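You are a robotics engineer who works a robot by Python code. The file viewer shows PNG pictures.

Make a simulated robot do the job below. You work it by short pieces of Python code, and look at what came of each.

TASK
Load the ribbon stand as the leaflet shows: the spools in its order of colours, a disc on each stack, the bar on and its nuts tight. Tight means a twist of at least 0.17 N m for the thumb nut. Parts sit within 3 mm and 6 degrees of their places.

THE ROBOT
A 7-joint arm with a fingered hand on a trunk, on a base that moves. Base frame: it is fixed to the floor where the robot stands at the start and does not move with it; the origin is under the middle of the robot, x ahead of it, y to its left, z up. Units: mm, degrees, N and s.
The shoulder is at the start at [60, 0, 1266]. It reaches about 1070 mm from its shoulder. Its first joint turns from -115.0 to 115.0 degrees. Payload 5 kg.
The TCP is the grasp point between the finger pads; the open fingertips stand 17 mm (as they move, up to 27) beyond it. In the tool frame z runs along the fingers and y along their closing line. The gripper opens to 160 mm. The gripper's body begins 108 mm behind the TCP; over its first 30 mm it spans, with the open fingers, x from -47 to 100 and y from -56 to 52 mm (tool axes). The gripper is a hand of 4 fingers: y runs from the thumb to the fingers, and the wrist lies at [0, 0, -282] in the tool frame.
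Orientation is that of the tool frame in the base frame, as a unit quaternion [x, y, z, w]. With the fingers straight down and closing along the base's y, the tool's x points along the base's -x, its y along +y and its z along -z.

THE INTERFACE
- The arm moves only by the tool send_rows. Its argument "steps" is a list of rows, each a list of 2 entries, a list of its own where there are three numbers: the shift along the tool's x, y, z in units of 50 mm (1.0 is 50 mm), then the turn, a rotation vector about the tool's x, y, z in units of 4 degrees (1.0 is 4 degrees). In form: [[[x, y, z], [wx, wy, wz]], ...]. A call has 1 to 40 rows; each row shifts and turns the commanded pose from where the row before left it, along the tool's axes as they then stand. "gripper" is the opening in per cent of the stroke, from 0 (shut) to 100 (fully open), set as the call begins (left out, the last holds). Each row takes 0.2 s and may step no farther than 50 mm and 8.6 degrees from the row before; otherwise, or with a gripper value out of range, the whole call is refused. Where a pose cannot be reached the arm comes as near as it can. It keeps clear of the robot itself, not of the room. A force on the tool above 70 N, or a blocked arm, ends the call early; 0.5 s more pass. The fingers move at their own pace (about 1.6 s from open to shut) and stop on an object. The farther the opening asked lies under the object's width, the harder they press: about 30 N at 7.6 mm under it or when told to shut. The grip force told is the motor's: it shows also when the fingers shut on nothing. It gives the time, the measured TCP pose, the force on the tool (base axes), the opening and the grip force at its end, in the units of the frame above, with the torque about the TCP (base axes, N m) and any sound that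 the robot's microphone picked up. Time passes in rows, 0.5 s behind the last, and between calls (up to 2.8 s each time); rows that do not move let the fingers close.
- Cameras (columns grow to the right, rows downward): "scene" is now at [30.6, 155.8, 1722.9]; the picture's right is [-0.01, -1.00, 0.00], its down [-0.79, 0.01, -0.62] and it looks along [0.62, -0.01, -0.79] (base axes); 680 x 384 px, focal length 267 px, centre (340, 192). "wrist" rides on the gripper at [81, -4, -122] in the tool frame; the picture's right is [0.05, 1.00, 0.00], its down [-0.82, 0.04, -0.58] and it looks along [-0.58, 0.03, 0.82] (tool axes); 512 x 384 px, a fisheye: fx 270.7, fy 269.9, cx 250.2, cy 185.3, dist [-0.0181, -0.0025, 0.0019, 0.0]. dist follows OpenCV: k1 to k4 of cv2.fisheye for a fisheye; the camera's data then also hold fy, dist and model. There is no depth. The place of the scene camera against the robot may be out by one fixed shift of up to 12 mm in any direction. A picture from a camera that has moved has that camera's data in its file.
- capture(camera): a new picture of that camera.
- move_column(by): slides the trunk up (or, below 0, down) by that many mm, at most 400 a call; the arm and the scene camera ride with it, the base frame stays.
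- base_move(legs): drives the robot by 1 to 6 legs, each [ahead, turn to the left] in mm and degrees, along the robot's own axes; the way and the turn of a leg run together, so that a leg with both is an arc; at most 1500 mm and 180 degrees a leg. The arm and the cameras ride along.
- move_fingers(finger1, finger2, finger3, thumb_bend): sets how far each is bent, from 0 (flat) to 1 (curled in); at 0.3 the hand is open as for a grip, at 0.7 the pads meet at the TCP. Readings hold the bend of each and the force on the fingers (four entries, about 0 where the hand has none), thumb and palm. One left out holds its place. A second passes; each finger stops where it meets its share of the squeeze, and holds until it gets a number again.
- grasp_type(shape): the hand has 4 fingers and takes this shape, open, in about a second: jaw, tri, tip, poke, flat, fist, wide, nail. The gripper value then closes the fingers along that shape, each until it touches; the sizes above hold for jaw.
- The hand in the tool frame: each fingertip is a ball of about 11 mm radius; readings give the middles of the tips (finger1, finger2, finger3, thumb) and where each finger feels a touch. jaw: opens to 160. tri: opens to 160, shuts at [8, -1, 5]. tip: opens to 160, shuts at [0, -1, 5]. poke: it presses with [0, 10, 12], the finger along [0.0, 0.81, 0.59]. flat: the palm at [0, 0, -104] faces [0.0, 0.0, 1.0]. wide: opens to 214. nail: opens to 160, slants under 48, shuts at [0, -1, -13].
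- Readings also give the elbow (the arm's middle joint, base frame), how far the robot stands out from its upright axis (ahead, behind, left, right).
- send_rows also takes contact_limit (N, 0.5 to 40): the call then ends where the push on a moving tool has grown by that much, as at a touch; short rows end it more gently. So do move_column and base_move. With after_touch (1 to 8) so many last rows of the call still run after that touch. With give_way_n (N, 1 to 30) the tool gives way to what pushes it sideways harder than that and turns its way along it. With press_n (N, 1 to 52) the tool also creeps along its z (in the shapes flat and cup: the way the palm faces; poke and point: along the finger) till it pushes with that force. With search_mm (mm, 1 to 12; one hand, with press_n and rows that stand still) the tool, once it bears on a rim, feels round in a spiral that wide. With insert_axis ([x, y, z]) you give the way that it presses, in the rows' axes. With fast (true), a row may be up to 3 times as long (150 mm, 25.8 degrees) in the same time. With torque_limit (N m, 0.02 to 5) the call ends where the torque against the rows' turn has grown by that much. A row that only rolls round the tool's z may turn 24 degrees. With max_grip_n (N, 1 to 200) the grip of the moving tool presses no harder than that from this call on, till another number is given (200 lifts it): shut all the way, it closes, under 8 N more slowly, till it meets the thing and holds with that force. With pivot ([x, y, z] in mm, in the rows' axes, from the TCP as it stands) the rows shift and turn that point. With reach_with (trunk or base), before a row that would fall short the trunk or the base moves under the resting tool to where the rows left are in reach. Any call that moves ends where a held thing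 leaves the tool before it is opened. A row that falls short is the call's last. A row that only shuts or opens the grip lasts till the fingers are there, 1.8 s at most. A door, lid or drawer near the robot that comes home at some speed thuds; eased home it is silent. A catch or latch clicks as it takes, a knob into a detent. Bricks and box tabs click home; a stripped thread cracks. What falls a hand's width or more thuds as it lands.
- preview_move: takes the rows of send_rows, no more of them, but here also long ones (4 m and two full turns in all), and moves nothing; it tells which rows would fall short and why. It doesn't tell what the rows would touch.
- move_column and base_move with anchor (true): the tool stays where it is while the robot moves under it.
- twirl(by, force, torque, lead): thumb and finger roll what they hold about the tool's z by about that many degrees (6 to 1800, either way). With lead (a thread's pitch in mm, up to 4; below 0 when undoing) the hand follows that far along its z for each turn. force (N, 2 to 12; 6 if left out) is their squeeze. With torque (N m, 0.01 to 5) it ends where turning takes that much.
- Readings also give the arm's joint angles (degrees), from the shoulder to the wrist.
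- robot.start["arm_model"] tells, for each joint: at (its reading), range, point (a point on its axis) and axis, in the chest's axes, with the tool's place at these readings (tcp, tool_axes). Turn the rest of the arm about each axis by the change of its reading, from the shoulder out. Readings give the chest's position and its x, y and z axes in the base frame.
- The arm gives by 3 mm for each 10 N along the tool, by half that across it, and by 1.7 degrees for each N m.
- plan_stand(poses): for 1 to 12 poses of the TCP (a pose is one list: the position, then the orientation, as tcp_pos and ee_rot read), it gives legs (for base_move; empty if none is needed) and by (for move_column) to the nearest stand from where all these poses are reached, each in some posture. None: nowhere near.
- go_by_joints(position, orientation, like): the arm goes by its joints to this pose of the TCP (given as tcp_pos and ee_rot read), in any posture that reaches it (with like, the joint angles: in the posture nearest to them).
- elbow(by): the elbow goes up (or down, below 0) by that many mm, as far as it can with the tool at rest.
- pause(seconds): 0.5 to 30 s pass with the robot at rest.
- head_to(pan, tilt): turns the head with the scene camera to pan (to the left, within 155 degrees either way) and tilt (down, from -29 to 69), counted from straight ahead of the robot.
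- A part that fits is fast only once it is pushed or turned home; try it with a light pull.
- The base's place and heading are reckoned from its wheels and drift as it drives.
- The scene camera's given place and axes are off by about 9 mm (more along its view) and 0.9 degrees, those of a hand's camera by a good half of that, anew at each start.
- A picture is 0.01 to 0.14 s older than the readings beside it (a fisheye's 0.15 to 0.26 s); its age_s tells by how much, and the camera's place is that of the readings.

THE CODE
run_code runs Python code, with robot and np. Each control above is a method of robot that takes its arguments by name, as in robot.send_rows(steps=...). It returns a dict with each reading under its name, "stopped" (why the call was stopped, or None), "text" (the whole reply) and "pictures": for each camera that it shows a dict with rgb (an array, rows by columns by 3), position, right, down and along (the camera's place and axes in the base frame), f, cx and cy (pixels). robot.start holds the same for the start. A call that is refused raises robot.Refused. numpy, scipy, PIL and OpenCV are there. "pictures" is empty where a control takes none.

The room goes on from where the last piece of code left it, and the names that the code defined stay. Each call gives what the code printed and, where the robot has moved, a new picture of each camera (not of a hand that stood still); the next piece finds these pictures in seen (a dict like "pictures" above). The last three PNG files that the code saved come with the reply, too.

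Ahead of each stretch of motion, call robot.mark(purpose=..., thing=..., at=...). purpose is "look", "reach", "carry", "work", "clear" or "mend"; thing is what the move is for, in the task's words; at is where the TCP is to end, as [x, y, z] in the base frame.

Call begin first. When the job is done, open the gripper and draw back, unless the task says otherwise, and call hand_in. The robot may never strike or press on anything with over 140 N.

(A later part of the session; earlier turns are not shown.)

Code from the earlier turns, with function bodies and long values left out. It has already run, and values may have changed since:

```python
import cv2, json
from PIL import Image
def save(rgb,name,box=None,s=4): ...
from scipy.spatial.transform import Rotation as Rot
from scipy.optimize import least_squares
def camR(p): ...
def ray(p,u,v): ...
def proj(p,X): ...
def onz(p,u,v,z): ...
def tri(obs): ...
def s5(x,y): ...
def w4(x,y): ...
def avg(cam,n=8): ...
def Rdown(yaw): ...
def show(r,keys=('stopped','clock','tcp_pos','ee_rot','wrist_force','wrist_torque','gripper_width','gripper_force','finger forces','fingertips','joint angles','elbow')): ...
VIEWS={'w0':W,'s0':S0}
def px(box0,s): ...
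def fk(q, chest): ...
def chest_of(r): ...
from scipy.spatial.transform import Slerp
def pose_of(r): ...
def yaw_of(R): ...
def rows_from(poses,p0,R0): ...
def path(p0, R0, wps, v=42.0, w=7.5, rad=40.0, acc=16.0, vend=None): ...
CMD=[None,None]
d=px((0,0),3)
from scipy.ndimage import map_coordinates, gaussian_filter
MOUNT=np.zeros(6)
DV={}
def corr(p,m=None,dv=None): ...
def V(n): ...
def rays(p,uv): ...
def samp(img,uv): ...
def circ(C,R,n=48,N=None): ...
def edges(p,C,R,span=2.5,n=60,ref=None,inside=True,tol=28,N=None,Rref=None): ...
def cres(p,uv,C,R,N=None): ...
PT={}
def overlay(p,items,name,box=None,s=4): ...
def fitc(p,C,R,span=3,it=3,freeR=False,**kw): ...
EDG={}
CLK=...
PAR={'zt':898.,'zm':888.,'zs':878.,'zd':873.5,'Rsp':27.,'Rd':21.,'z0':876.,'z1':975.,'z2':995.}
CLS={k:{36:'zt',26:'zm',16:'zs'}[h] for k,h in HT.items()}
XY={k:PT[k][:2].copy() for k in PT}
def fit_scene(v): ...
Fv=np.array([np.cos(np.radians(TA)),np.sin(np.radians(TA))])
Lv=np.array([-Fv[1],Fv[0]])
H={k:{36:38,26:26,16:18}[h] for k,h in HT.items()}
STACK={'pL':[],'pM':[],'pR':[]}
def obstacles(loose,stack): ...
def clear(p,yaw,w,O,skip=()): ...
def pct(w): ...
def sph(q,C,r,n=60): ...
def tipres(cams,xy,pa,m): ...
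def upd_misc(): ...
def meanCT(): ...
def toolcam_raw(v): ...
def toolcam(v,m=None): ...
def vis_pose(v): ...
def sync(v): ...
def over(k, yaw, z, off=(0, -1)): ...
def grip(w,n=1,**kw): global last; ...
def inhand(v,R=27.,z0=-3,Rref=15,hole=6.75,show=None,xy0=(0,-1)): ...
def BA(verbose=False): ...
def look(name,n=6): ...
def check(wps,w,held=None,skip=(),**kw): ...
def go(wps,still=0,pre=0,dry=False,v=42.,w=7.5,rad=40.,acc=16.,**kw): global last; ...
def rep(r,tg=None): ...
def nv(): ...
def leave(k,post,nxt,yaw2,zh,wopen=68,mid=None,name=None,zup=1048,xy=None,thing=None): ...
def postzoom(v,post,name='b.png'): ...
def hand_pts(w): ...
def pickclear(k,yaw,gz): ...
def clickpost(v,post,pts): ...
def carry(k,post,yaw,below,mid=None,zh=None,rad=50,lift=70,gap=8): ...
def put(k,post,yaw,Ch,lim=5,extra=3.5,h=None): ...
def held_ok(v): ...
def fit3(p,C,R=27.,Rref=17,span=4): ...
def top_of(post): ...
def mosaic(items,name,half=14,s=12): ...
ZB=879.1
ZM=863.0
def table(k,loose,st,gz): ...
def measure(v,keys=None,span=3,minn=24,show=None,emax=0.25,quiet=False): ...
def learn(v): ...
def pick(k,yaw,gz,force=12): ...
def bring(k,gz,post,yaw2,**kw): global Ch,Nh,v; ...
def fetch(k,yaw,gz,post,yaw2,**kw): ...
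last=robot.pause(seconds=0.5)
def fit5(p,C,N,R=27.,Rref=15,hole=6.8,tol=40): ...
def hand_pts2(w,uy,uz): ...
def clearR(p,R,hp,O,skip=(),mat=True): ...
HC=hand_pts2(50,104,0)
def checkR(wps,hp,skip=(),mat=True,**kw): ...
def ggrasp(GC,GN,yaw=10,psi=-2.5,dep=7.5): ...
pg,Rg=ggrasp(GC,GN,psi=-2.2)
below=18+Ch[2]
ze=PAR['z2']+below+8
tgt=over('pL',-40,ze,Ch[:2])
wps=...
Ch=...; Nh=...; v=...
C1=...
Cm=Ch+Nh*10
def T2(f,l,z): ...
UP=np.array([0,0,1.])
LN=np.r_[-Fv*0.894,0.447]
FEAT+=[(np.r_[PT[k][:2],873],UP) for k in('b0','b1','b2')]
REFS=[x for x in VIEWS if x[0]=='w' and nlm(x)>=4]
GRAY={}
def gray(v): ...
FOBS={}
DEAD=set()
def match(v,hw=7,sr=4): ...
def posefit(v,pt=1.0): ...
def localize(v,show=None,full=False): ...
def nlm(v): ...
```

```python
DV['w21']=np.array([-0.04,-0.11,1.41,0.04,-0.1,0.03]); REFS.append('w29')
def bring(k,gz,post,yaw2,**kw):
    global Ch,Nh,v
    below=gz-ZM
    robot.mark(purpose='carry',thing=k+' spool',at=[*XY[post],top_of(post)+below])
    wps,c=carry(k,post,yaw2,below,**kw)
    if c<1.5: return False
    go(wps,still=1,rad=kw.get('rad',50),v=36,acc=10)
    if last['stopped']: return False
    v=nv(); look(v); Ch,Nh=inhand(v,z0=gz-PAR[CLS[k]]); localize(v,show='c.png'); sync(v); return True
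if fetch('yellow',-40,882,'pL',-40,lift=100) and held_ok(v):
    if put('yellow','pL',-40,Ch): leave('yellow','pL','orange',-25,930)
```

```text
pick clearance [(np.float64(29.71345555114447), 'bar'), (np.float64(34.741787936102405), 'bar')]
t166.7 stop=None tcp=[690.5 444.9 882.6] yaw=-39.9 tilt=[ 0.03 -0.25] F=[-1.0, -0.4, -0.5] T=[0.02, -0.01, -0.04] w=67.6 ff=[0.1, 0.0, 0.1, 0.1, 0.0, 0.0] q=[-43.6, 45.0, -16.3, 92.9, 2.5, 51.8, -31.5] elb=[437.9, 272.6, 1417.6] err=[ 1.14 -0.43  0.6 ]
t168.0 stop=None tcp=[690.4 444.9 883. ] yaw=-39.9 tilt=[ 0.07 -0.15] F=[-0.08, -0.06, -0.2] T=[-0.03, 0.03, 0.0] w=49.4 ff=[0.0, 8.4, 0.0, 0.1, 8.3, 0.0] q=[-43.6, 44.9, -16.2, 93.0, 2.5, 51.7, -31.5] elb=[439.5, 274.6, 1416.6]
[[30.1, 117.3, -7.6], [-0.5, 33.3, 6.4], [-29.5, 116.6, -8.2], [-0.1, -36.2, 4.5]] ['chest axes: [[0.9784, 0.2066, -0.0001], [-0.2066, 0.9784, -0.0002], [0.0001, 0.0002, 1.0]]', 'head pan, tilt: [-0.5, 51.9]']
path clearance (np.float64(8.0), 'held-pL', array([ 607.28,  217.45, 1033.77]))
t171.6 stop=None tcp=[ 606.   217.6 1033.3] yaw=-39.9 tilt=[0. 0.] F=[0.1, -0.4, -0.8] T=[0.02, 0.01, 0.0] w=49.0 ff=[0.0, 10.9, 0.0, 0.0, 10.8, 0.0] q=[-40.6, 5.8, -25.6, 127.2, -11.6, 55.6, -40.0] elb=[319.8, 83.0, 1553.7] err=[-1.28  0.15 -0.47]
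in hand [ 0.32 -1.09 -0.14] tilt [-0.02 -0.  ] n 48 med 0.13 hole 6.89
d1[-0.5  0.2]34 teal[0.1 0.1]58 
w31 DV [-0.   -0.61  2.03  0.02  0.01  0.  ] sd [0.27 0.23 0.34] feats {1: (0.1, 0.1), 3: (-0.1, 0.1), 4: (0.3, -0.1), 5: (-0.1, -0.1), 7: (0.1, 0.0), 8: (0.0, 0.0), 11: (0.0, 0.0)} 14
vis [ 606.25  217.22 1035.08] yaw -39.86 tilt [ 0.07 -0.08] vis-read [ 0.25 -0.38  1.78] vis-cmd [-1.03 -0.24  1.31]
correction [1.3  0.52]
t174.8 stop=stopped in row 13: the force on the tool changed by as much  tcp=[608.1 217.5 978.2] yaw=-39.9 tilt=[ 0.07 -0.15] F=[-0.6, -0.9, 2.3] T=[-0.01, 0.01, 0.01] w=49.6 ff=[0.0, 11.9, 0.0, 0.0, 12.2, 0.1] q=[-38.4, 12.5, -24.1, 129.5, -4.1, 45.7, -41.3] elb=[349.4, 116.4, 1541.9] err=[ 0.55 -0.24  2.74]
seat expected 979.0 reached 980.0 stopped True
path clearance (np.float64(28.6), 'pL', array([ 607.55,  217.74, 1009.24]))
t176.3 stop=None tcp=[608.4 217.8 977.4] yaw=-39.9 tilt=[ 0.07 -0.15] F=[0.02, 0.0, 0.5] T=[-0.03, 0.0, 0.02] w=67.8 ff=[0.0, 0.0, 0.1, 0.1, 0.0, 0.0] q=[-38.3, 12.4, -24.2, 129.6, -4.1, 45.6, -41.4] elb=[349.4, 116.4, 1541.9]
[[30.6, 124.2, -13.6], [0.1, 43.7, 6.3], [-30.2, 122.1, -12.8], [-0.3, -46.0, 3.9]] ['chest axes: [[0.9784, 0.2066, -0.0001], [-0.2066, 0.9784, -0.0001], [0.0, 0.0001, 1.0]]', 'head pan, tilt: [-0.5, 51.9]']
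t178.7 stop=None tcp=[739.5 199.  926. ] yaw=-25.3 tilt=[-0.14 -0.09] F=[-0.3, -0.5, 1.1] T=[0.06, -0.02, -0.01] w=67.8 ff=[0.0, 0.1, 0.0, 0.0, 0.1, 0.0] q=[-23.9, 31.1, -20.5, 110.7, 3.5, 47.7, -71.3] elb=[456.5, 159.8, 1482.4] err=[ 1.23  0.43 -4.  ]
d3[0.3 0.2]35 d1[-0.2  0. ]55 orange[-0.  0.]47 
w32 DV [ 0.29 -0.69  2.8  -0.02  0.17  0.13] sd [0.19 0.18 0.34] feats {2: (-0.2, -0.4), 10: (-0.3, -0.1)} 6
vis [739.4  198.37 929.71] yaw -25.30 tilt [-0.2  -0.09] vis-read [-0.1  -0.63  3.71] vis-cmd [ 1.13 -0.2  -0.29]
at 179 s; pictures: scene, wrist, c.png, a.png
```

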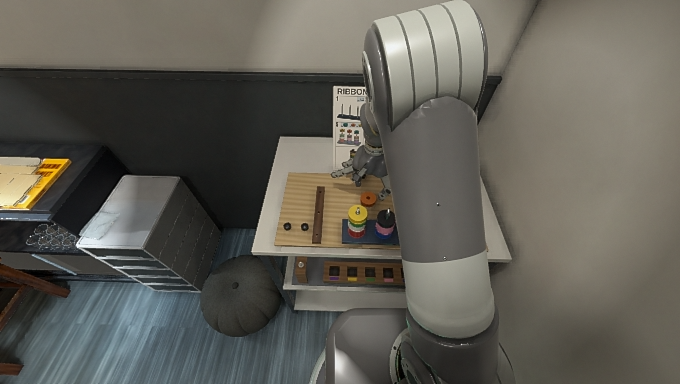

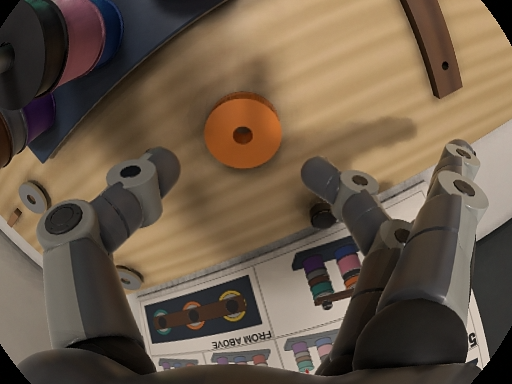

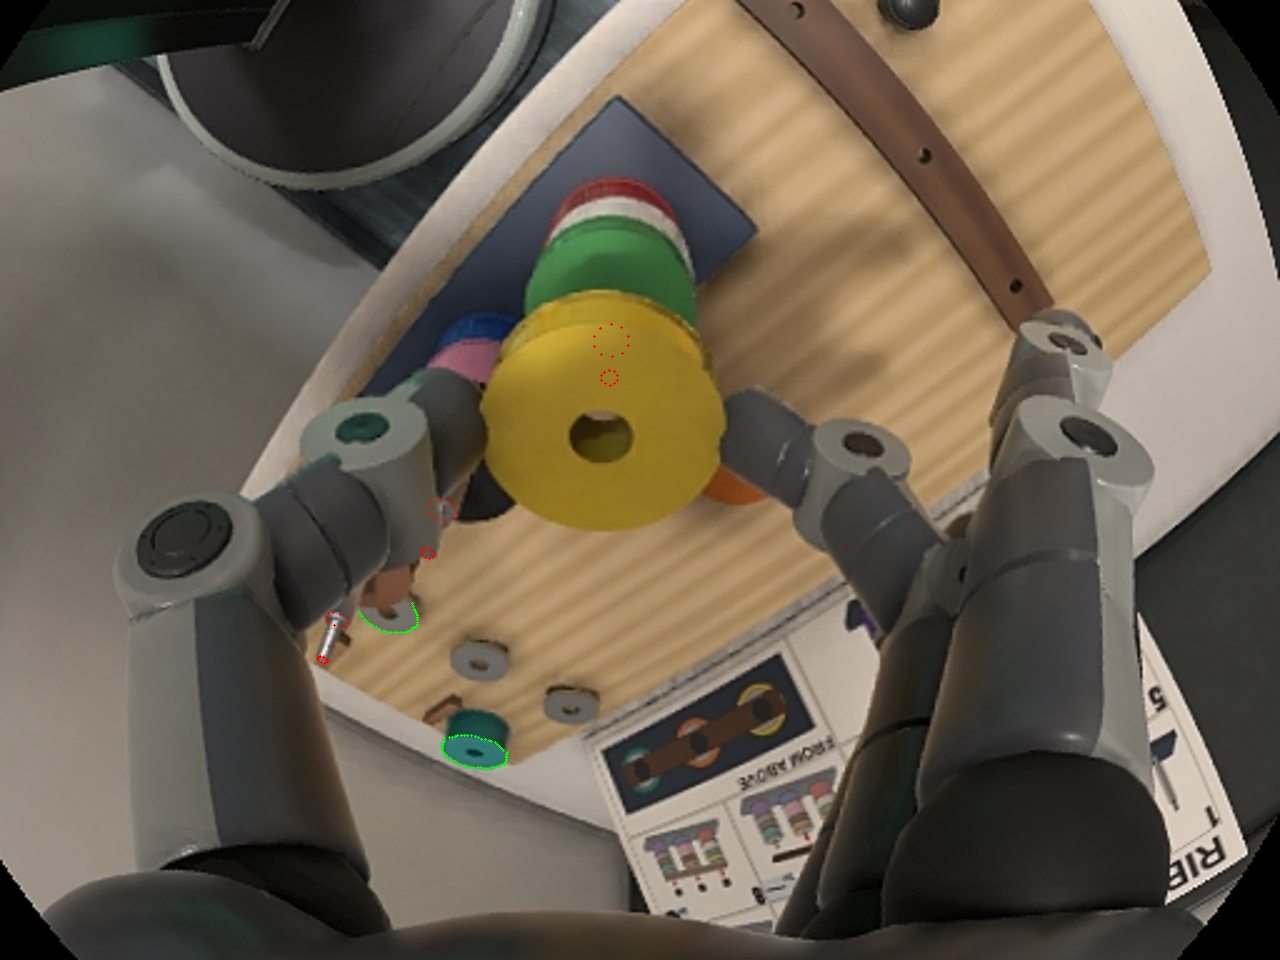

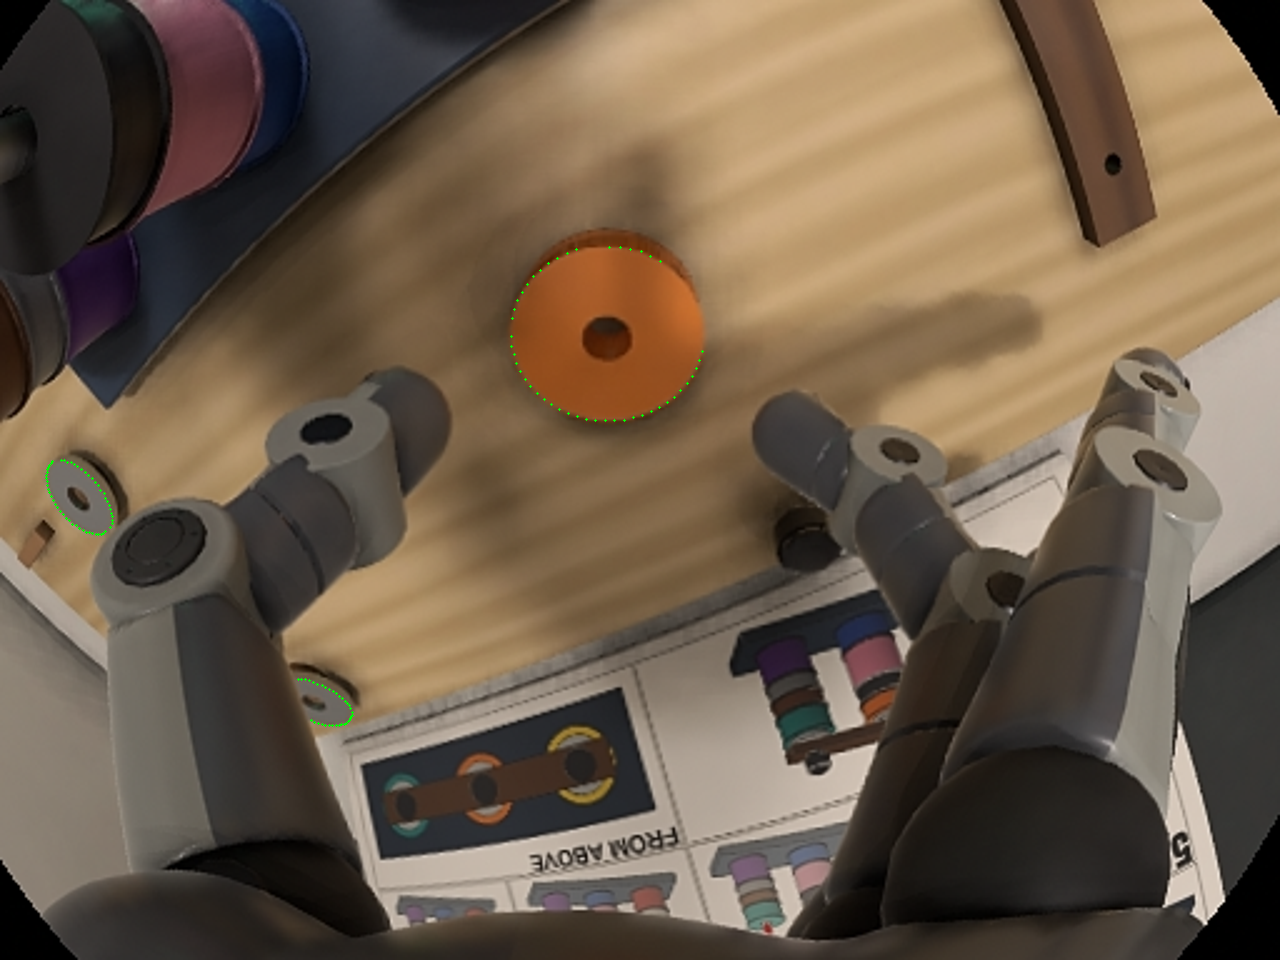

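```python
if fetch('orange',-25,881.8,'pM',-50,lift=100) and held_ok(v):
    if put('orange','pM',-50,Ch):
        hov=over('teal',-100,940)
        leave('orange','pM','teal',-100,940,mid=[(np.r_[hov[:2]+[-45,20],1035],-97)])
```

```text
pick clearance [(np.float64(14.480262158300768), 'pLs'), (np.float64(14.480262158300768), 'pLs')]
t180.2 stop=None tcp=[736.6 199.8 880.3] yaw=-24.8 tilt=[0.47 0.01] F=[-0.7, 0.7, -0.1] T=[0.01, -0.03, 0.0] w=67.8 ff=[0.1, 0.0, 0.0, 0.0, 0.1, 0.1] q=[-21.8, 35.8, -17.8, 111.6, 7.5, 40.6, -71.3] elb=[481.9, 166.9, 1462.8] err=[-1.67  1.23 -1.5 ]
t181.5 stop=None tcp=[736.7 199.9 880. ] yaw=-24.8 tilt=[0.47 0.01] F=[0.28, 0.27, 0.15] T=[-0.03, 0.01, -0.04] w=49.1 ff=[0.0, 8.0, 0.0, 0.1, 8.0, 0.0] q=[-21.8, 35.8, -17.8, 111.6, 7.5, 40.6, -71.3] elb=[481.6, 166.9, 1460.8]
[[29.3, 115.0, -6.9], [-0.3, 33.8, 6.1], [-30.0, 116.3, -8.2], [-0.8, -36.9, 4.7]] ['chest axes: [[0.9784, 0.2066, -0.0001], [-0.2066, 0.9784, -0.0001], [0.0001, 0.0001, 1.0]]', 'head pan, tilt: [-0.5, 51.9]']
path clearance (np.float64(8.0), 'held-pM', array([ 621.94,  133.6 , 1033.57]))
t184.5 stop=None tcp=[ 622.4  134.  1032.6] yaw=-49.8 tilt=[0.05 0.1 ] F=[-0.1, -0.1, 0.1] T=[0.01, 0.02, 0.0] w=49.0 ff=[0.1, 10.9, 0.0, 0.1, 10.9, 0.0] q=[-31.5, 3.5, -28.9, 130.0, -11.9, 54.5, -41.8] elb=[314.5, 60.4, 1551.2] err=[ 0.46  0.4  -0.97]
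in hand [ 0.22 -1.64 -0.91] tilt [ 0.35 -0.27] n 47 med 0.16 hole 6.9
d1[0.  0.1]53 teal[-0.1 -0.1]59 d2[-0.1  0.1]54 
w33 DV [-0.5  -0.37  1.18 -0.03 -0.05  0.06] sd [0.36 0.47 0.31] feats {4: (0.0, -0.0), 10: (0.1, -0.0), 11: (-0.1, -0.0)} 8
vis [ 622.46  133.82 1033.14] yaw -49.75 tilt [0.09 0.15] vis-read [ 0.06 -0.18  0.54] vis-cmd [ 0.52  0.22 -0.43]
correction [0.15 0.45]
t187.7 stop=stopped in row 13: the force on the tool changed by as much  tcp=[620.2 135.5 976.9] yaw=-50.3 tilt=[0.25 0.26] F=[1.2, -0.6, 2.5] T=[-0.01, 0.0, -0.01] w=49.8 ff=[0.0, 12.0, 0.0, 0.1, 12.0, 0.1] q=[-29.5, 10.2, -27.5, 132.8, -3.6, 44.3, -43.2] elb=[352.5, 88.3, 1544.2] err=[-2.4   1.23  2.21]
seat expected 978.2 reached 977.4 stopped True
path clearance (np.float64(21.8), 'pR', array([ 681.47,   62.5 , 1043.94]))
t189.2 stop=None tcp=[620.1 135.4 976.5] yaw=-50.3 tilt=[0.25 0.26] F=[0.19, 0.12, 0.93] T=[0.01, 0.03, 0.02] w=67.2 ff=[0.0, 0.0, 0.1, 0.0, 0.1, 0.0] q=[-29.4, 10.3, -27.5, 132.9, -3.6, 44.2, -43.2] elb=[352.5, 88.3, 1544.2]
[[30.9, 118.0, -9.3], [0.3, 44.2, 6.1], [-30.4, 124.2, -13.8], [-0.4, -45.8, 4.6]] ['chest axes: [[0.9784, 0.2066, 0.0], [-0.2066, 0.9784, -0.0001], [0.0, 0.0001, 1.0]]', 'head pan, tilt: [-0.5, 51.9]']
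t192.6 stop=None tcp=[ 855.7 -117.6  939.9] yaw=-100.1 tilt=[0.19 0.31] F=[0.0, 0.5, 0.0] T=[0.0, -0.01, 0.0] w=67.2 ff=[0.0, 0.1, 0.0, 0.0, 0.1, 0.0] q=[3.1, 45.7, -34.2, 87.9, 11.9, 65.1, -41.9] elb=[559.6, 58.3, 1416.0] err=[-0.22 -2.29 -0.1 ]
d1[-0.  -0.2]26 teal[-0.   0.1]39 d2[ 0. -0.]34 
w34 DV [-0.24 -0.43  2.08  0.02  0.05 -0.03] sd [0.29 0.42 0.23] feats {} 0
vis [ 856.06 -118.16  941.85] yaw -100.25 tilt [0.05 0.37] vis-read [ 0.36 -0.56  1.95] vis-cmd [ 0.15 -2.86  1.85]
at 193 s; pictures: scene, wrist, c.png, a.png
```

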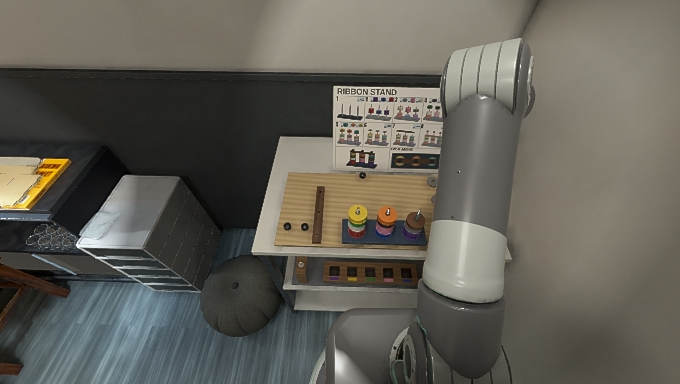

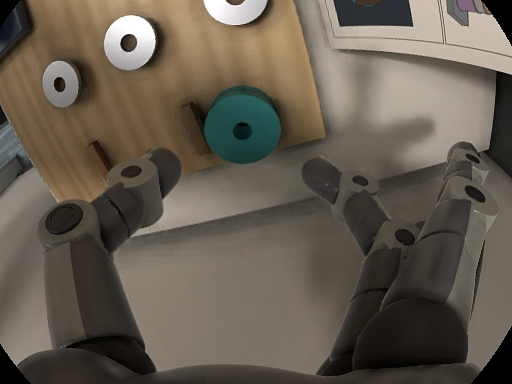

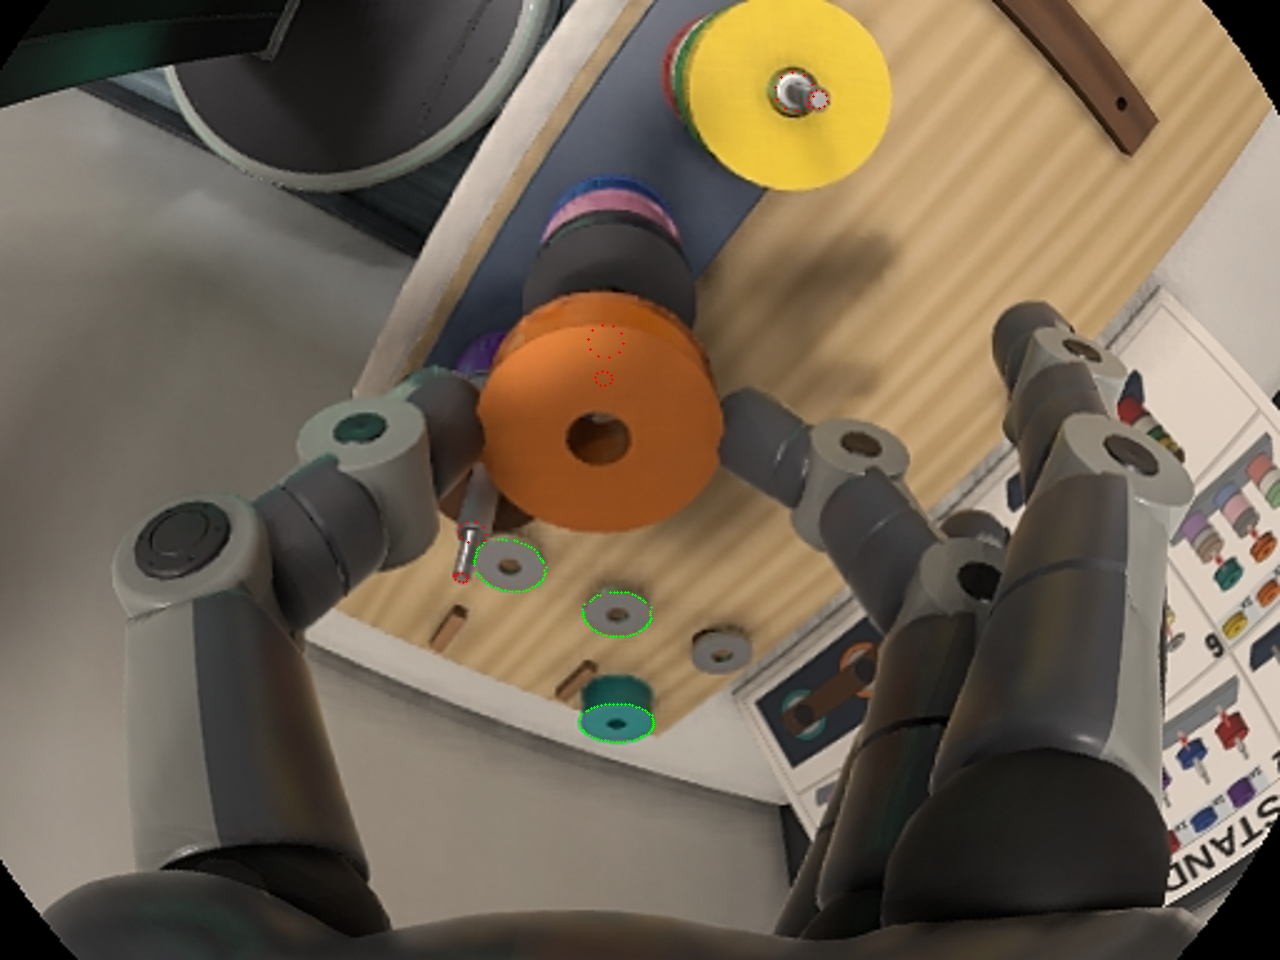

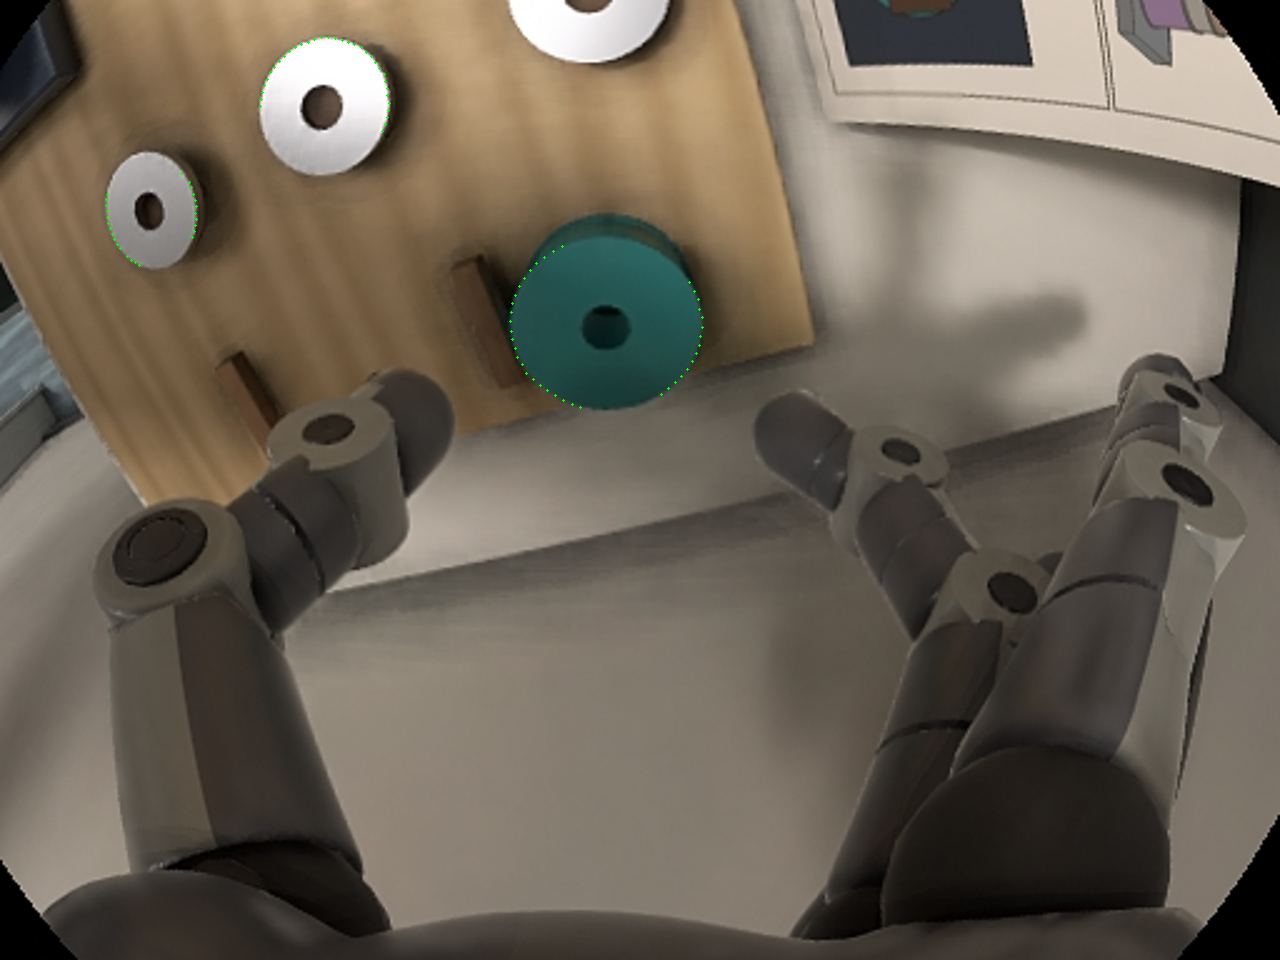

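```python
d25=px((0,0),2.5)
Xs=[tri([(V('w3'),*d(*a_)),(V('w34'),*d25(*b_))]) for a_,b_ in[((233,147),(452,268)),((233,180),(480,257)),((127,150),(500,388))]]; print(Xs)
zs=np.mean([x[0][2] for x in Xs]); gz=max(887.5,zs+17); print(gz)
if gz<=889.6 and fetch('teal',-100,gz,'pR',-55,lift=90) and held_ok(v):
    print(put('teal','pR',-55,Ch))
    v=nv(); look(v,8); Ch,Nh=inhand(v,z0=Ch[2]); localize(v,show='a.png')
```

```text
[(array([808.76, -97.24, 870.56]), [1.3, 1.3]), (array([818.31, -95.13, 870.7 ]), [1.2, 1.2]), (array([ 815.87, -139.21,  871.96]), [0.3, 0.3])]
888.0728236412191
pick clearance [(np.float64(42.03403758517682), 'd2'), (np.float64(46.03006376361778), 'd2')]
t193.9 stop=None tcp=[ 855.6 -114.5  886.5] yaw=-100.2 tilt=[ 0.22 -0.26] F=[0.0, -0.4, 0.5] T=[0.04, 0.06, 0.04] w=67.3 ff=[0.1, 0.0, 0.1, 0.1, 2.1, 0.0] q=[3.0, 50.4, -33.6, 88.9, 17.2, 59.3, -42.0] elb=[579.6, 66.2, 1391.8] err=[-0.32  0.81 -1.57]
t195.4 stop=None tcp=[ 855.  -113.4  886.6] yaw=-100.1 tilt=[-0.01 -0.16] F=[-0.82, 0.03, 2.33] T=[0.01, 0.1, 0.01] w=51.1 ff=[0.0, 6.0, 0.0, 0.0, 9.4, 0.0] q=[3.0, 50.4, -33.6, 88.8, 17.1, 59.6, -42.0] elb=[579.6, 66.2, 1391.8]
[[29.5, 121.2, -11.3], [-0.2, 29.1, 6.5], [-30.0, 120.7, -12.3], [0.4, -42.1, 3.8]] ['chest axes: [[0.9784, 0.2066, 0.0002], [-0.2066, 0.9784, -0.0001], [-0.0002, 0.0001, 1.0]]', 'head pan, tilt: [-0.5, 51.9]']
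path clearance (np.float64(8.0), 'held-pR', array([ 636.43,   49.87, 1039.84]))
t199.1 stop=None tcp=[ 634.9   52.5 1037.3] yaw=-54.9 tilt=[0.15 0.05] F=[0.6, 0.0, 0.3] T=[-0.02, -0.02, -0.02] w=49.0 ff=[0.0, 10.1, 0.0, 0.0, 10.1, 0.1] q=[-19.3, 2.9, -29.0, 129.7, -12.9, 55.6, -49.0] elb=[317.8, 46.8, 1552.8] err=[-1.53  2.63 -2.54]
in hand [ 0.21 -4.83 -1.62] tilt [ 0.13 -0.03] n 48 med 0.15 hole 6.88

w35 DV [-1.13 -0.28  1.96 -0.02 -0.18 -0.11] sd [0.85 0.67 0.69] feats {0: (0.0, -0.0), 13: (-0.1, -0.1)} 7
vis [ 634.31   52.65 1039.66] yaw -54.98 tilt [0.21 0.03] vis-read [-0.59  0.15  2.36] vis-cmd [-2.12  2.77 -0.19]
at 199 s; pictures: scene, wrist, c.png
```

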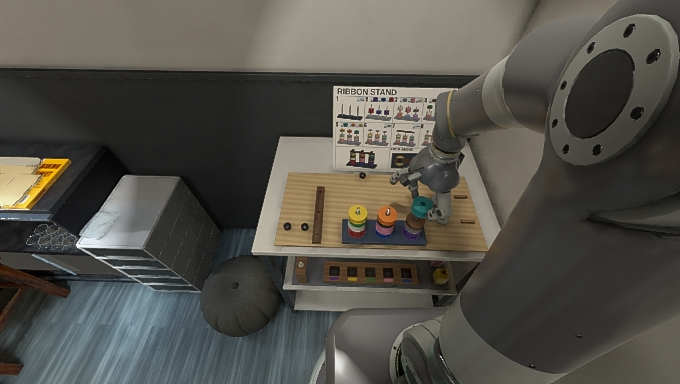

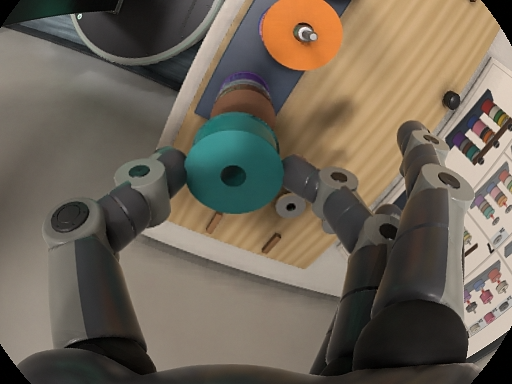

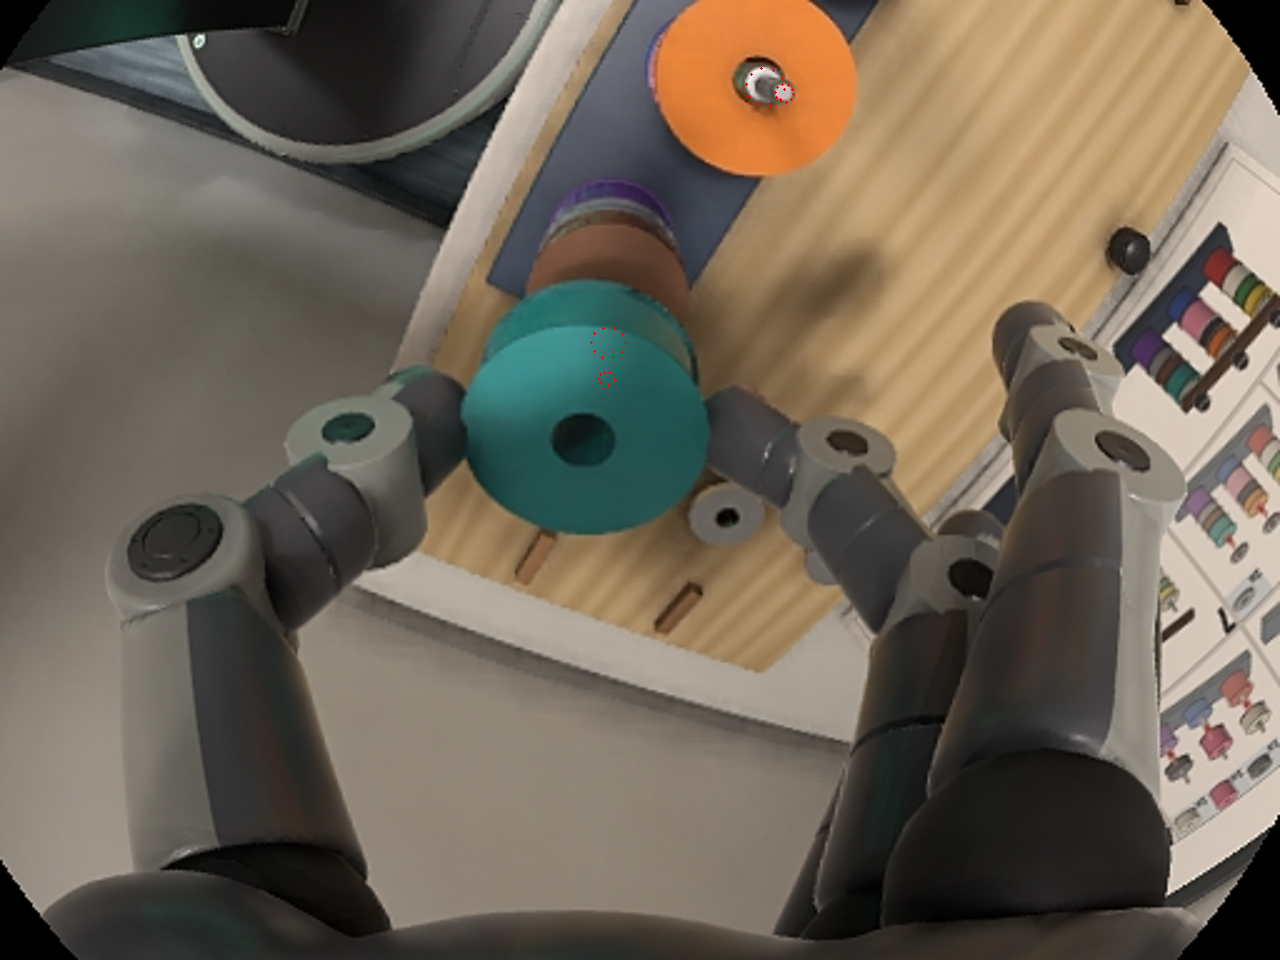

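```python
def mosaic(items,name,half=14,s=12):
    ims=[]
    for vv,p_ in items:
        c=proj(V(vv),np.r_[XY[p_],PAR['z2']])[0]; box=(int(c[0])-half,int(c[1])-half,int(c[0])+half,int(c[1])+half)
        im=np.array(Image.fromarray(VIEWS[vv]['rgb']).crop(box).resize((2*half*s,2*half*s),Image.BICUBIC))
        for z,r_ in(('z1',5),('z2',2.1)):
            for u in proj(V(vv),circ(np.r_[XY[p_],PAR[z]],r_,24)): cv2.circle(im,(int((u[0]-box[0]+.5)*s),int((u[1]-box[1]+.5)*s)),1,(255,0,0),-1)
        ims.append(im); print(vv,p_,box,(c-box[:2]+.5)*s)
    n=min(4,len(ims))
    while len(ims)%n: ims.append(ims[0]*0)
    Image.fromarray(np.vstack([np.hstack(ims[i:i+n]) for i in range(0,len(ims),n)])).save(name)
mosaic([(v,'pM'),('w33','pL'),('w33','pR'),('w23','pM')],'a.png')
for k,p_,z in(('orange','pM',979.1),('brown','pR',953.1)): 
    C1,R_,uv,e=fitc(V(v),np.r_[XY[p_],z],27,span=4,Rref=21,freeR=True); print(k,C1[:2]-XY[p_],R_,len(uv),e)
C1,R_,uv,e=fitc(V(v),np.r_[XY['d2'],PAR['zd']],21,span=3,Rref=14,freeR=True); print(C1[:2]-XY['d2'],R_,len(uv),e)
```

```text
w35 pM (299, 22, 327, 50) [178.1  184.35]
w33 pL (312, 25, 340, 53) [182.85 176.76]
w33 pR (169, 216, 197, 244) [184.61 181.12]
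w23 pM (324, 32, 352, 60) [174.37 178.64]
orange [-1.49  0.52] 27.01328632243966 41 0.13891362111499705
brown [0. 0.] 27 6 9
[-2.01  1.15] 21.787348660925655 47 0.3603330322615177
at 199 s; pictures: a.png
```

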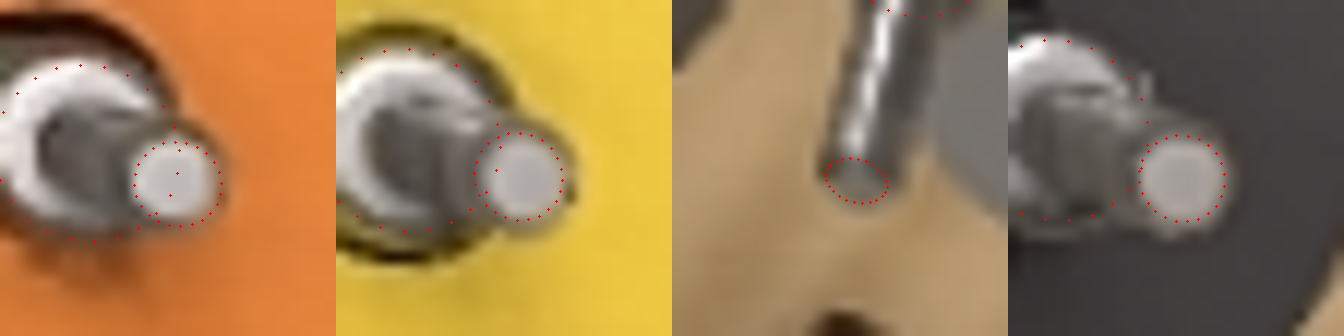

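```python
CLK[v,'pM',2]=px((299,22),12)(175,180); posefit(v); sync(v)
print(put('teal','pR',-55,Ch))
v=nv(); look(v,8); Ch,Nh=inhand(v,z0=Ch[2],xy0=Ch[:2]); localize(v,show='a.png')
overlay(V('w24'),[(proj(V('w24'),circ(np.r_[XY[k],z],r_,30)),c_) for k in('d2','d3') for z,r_,c_ in((876,21,(0,255,0)),(873,21,(255,0,0)))],'b.png',(155,180,300,275),9)
overlay(V('w22'),[(proj(V('w22'),circ(np.r_[XY[k],z],r_,30)),c_) for k in('d2','d3') for z,r_,c_ in((876,21,(0,255,0)),(873,21,(255,0,0)))],'c.png',(5,15,95,175),8)
```

```text
vis [ 634.5    52.59 1039.77] yaw -54.99 tilt [0.15 0.06] vis-read [-0.4   0.09  2.47] vis-cmd [ 0.19 -0.05  0.11]
correction [ 5.26 -0.28]
t202.7 stop=stopped in row 15: the force on the tool changed by as much  tcp=[640.4  51.1 977.1] yaw=-54.9 tilt=[0.15 0.05] F=[-0.6, 0.6, 1.1] T=[0.0, 0.02, 0.0] w=49.0 ff=[0.0, 11.5, 0.1, 0.0, 11.7, 0.0] q=[-19.5, 11.5, -30.8, 131.8, -2.1, 44.7, -53.0] elb=[365.5, 74.1, 1542.7] err=[ 0.64 -1.21  3.12]
seat expected 977.5 reached 979.6 stopped True
True
in hand [ 0.68 -4.82 -2.39] tilt [0.02 0.15] n 44 med 0.09 hole 6.87
d3[-0.3 -0.1]26 d1[ 0.1 -0.3]37 d2[-0.  0.]56 
w36 DV [ 0.33  1.16 -0.13 -0.07 -0.08 -0.21] sd [0.42 0.61 0.42] feats {0: (-0.7, -0.2), 13: (-0.1, 0.1)} 2
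at 203 s; pictures: scene, wrist, a.png, b.png, c.png
```

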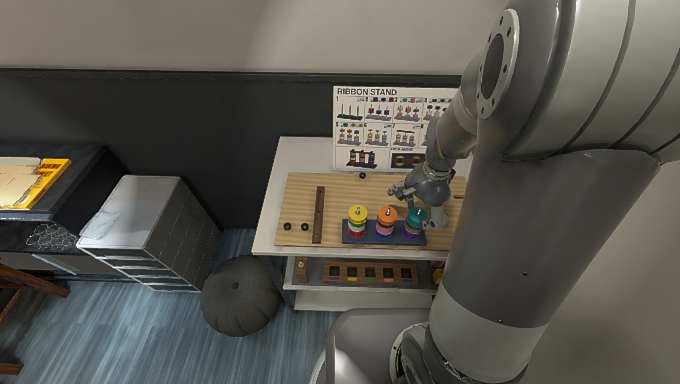

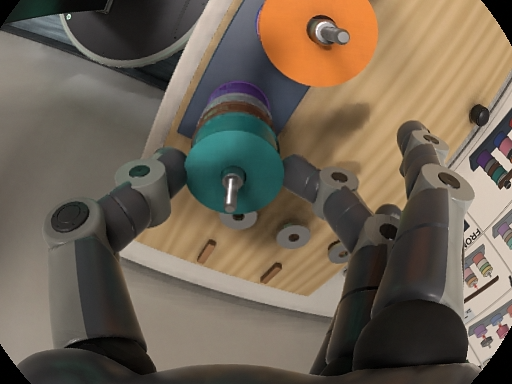

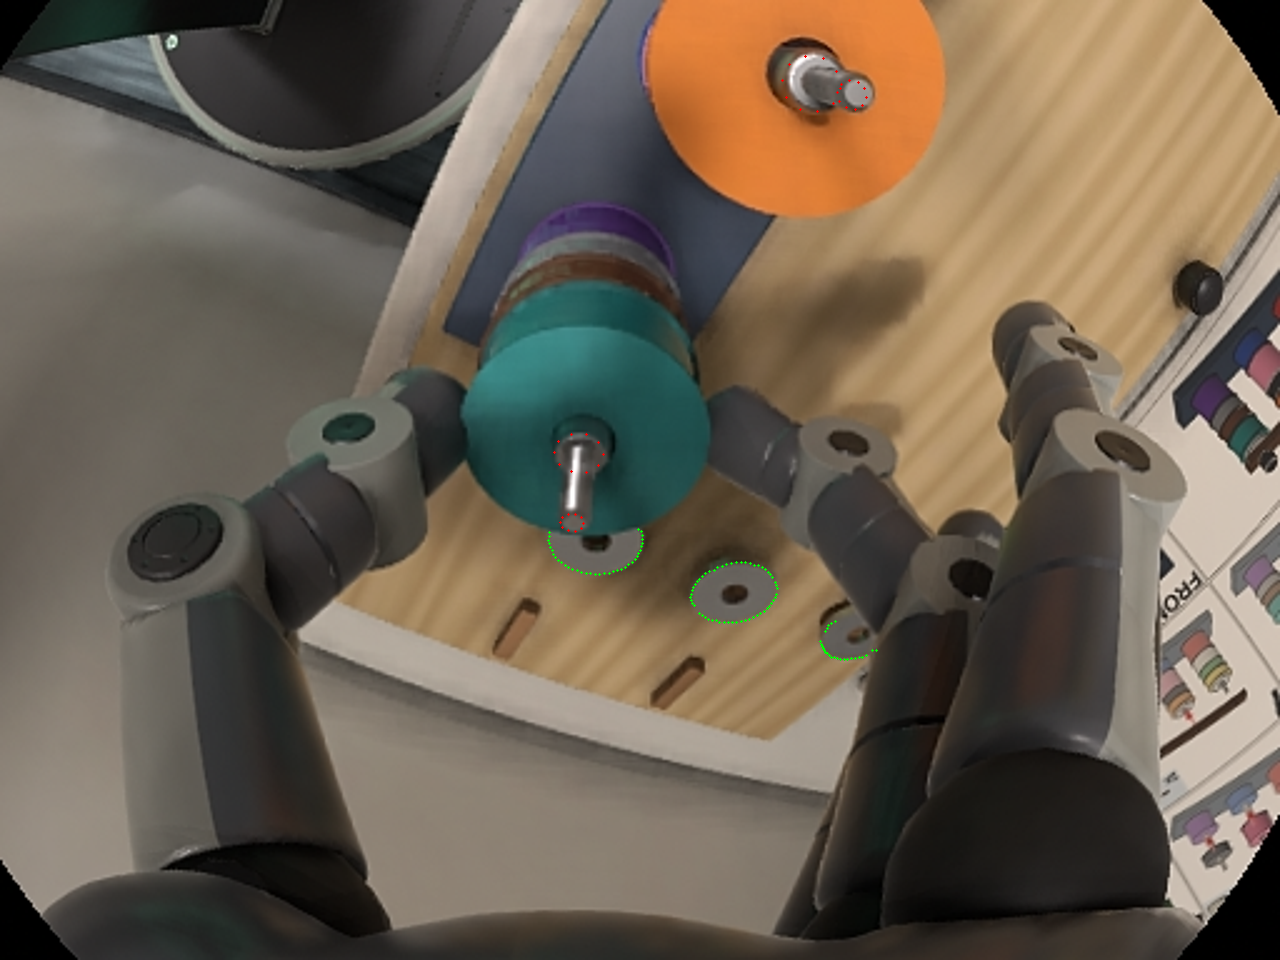

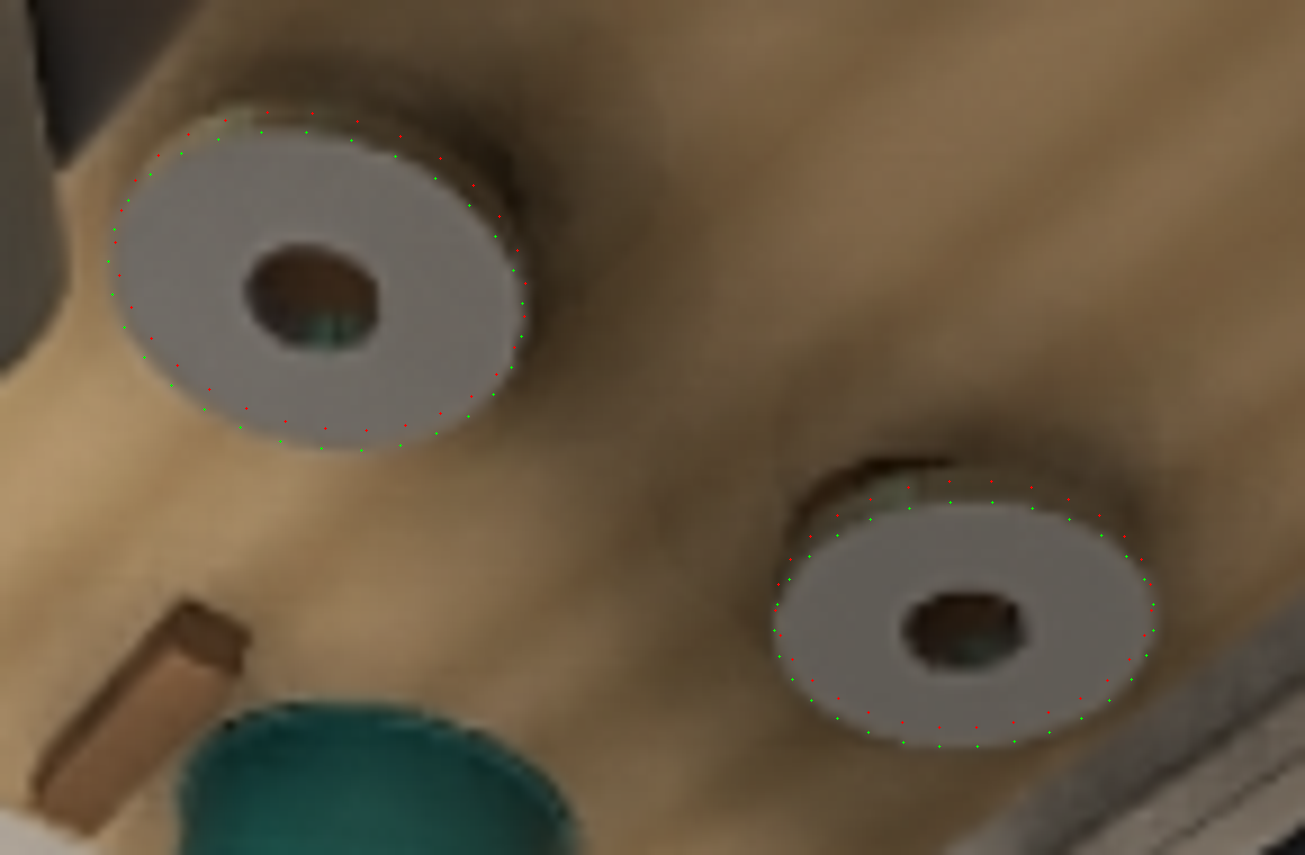

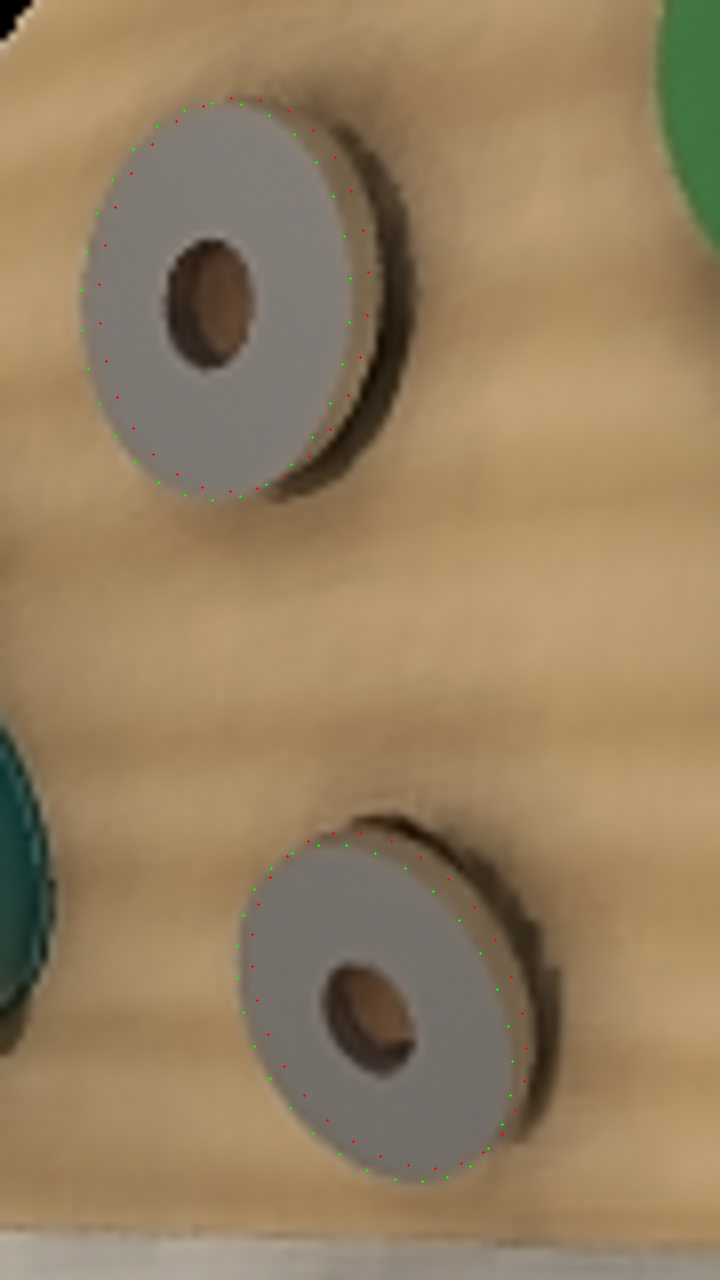

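```python
H.update(d1=5,d2=5,d3=5)
AL=-2.0
def RL(yaw,al=None): return Rdown(yaw)*Rot.from_euler('x',AL if al is None else al,degrees=True)
def at_(X,R,pt): return np.array(X,float)-R.apply(pt)   # TCP that puts tool point pt at X
PIN=np.array([0,-1.2,5.2])
def leave2(k,post,X,R,thing,wopen,name,zup=1045,up=30,mid=None,hp=None):
    if k: STACK[post].append(k)
    p=CMD[0].copy(); R0=CMD[1]; hov=at_(X,R,PIN)+[0,0,up]; dist=np.linalg.norm(hov[:2]-p[:2]); fr=max(0.8,1-35/dist)
    Rm=Slerp([0,1],Rot.concatenate([R0,R]))(0.85)
    wps=[(np.r_[p[:2],zup],R0)]+(mid or [(np.r_[p[:2]*(1-fr)+hov[:2]*fr,1035],Rm)])+[(hov,R)]
    if checkR(wps,hand_pts2(wopen,122,-11) if hp is None else hp,skip=(post+'s',),rad=30)<4: return None
    robot.mark(purpose='clear',thing=name,at=[*p[:2],zup])
    if last['gripper_force']>2 or last['gripper_width']<wopen-4: grip(wopen)
    robot.mark(purpose='reach',thing=thing,at=at_(X,R,PIN).tolist())
    go(wps,still=2,rad=30)
    v=nv(); look(v); localize(v,show='a.png'); sync(v); return v
def sync(v):
    p,R=vis_pose(v); t,Rm=pose_of(last)
    print('vis',p,'yaw %.2f'%yaw_of(R),'tilt',np.degrees(R.apply([0,0,1])[:2]),'vis-read',p-t,'vis-cmd',None if CMD[0] is None else p-CMD[0])
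    CMD[0]=p; CMD[1]=R if CMD[1] is None else Slerp([0,1],Rot.concatenate([CMD[1],R]))(0.5)
print(vis_pose(v)[0]+[0,0,-Ch[2]]); CMD[0]=vis_pose(v)[0]
v=leave2('teal','pR',np.r_[XY['d1'],874.8],RL(-48),'disc',68,'teal spool')
```

```text
[640.85  51.96 979.56]
path clearance ((24.5, 'pR'), array([640.85,  51.96, 981.35]))
t204.2 stop=None tcp=[640.4  51.  976.8] yaw=-54.9 tilt=[0.05 0.1 ] F=[0.05, 0.37, 0.77] T=[-0.02, 0.02, -0.01] w=68.6 ff=[0.1, 0.0, 0.0, 0.0, 0.1, 0.1] q=[-19.5, 11.5, -30.8, 131.9, -2.0, 44.7, -53.0] elb=[365.5, 74.1, 1542.7]
[[30.6, 116.6, -7.5], [0.4, 44.4, 5.5], [-30.0, 121.3, -11.2], [-0.6, -47.5, 4.0]] ['chest axes: [[0.9784, 0.2066, -0.0001], [-0.2066, 0.9784, 0.0], [0.0, 0.0001, 1.0]]', 'head pan, tilt: [-0.5, 51.9]']
t206.9 stop=None tcp=[709.6 -50.4 911.1] yaw=-48.2 tilt=[1.43 1.24] F=[-0.01, -0.1, 0.2] T=[-0.02, 0.0, 0.01] w=68.5 ff=[0.0, 0.0, 0.1, 0.1, 0.0, 0.0] q=[-0.1, 28.5, -27.2, 121.4, 15.4, 39.8, -85.6] elb=[474.2, 61.0, 1492.3] err=[-0.06 -1.34  1.06]
d1[ 0. -0.]47 
w37 DV [-0.38 -0.06 -0.75  0.    0.05 -0.01] sd [0.4  0.42 0.45] feats {} 0
vis [708.79 -50.82 909.98] yaw -48.29 tilt [1.43 1.19] vis-read [-0.81 -0.42 -1.12] vis-cmd [-0.87 -1.76 -0.06]
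at 207 s; pictures: scene, wrist, a.png
```

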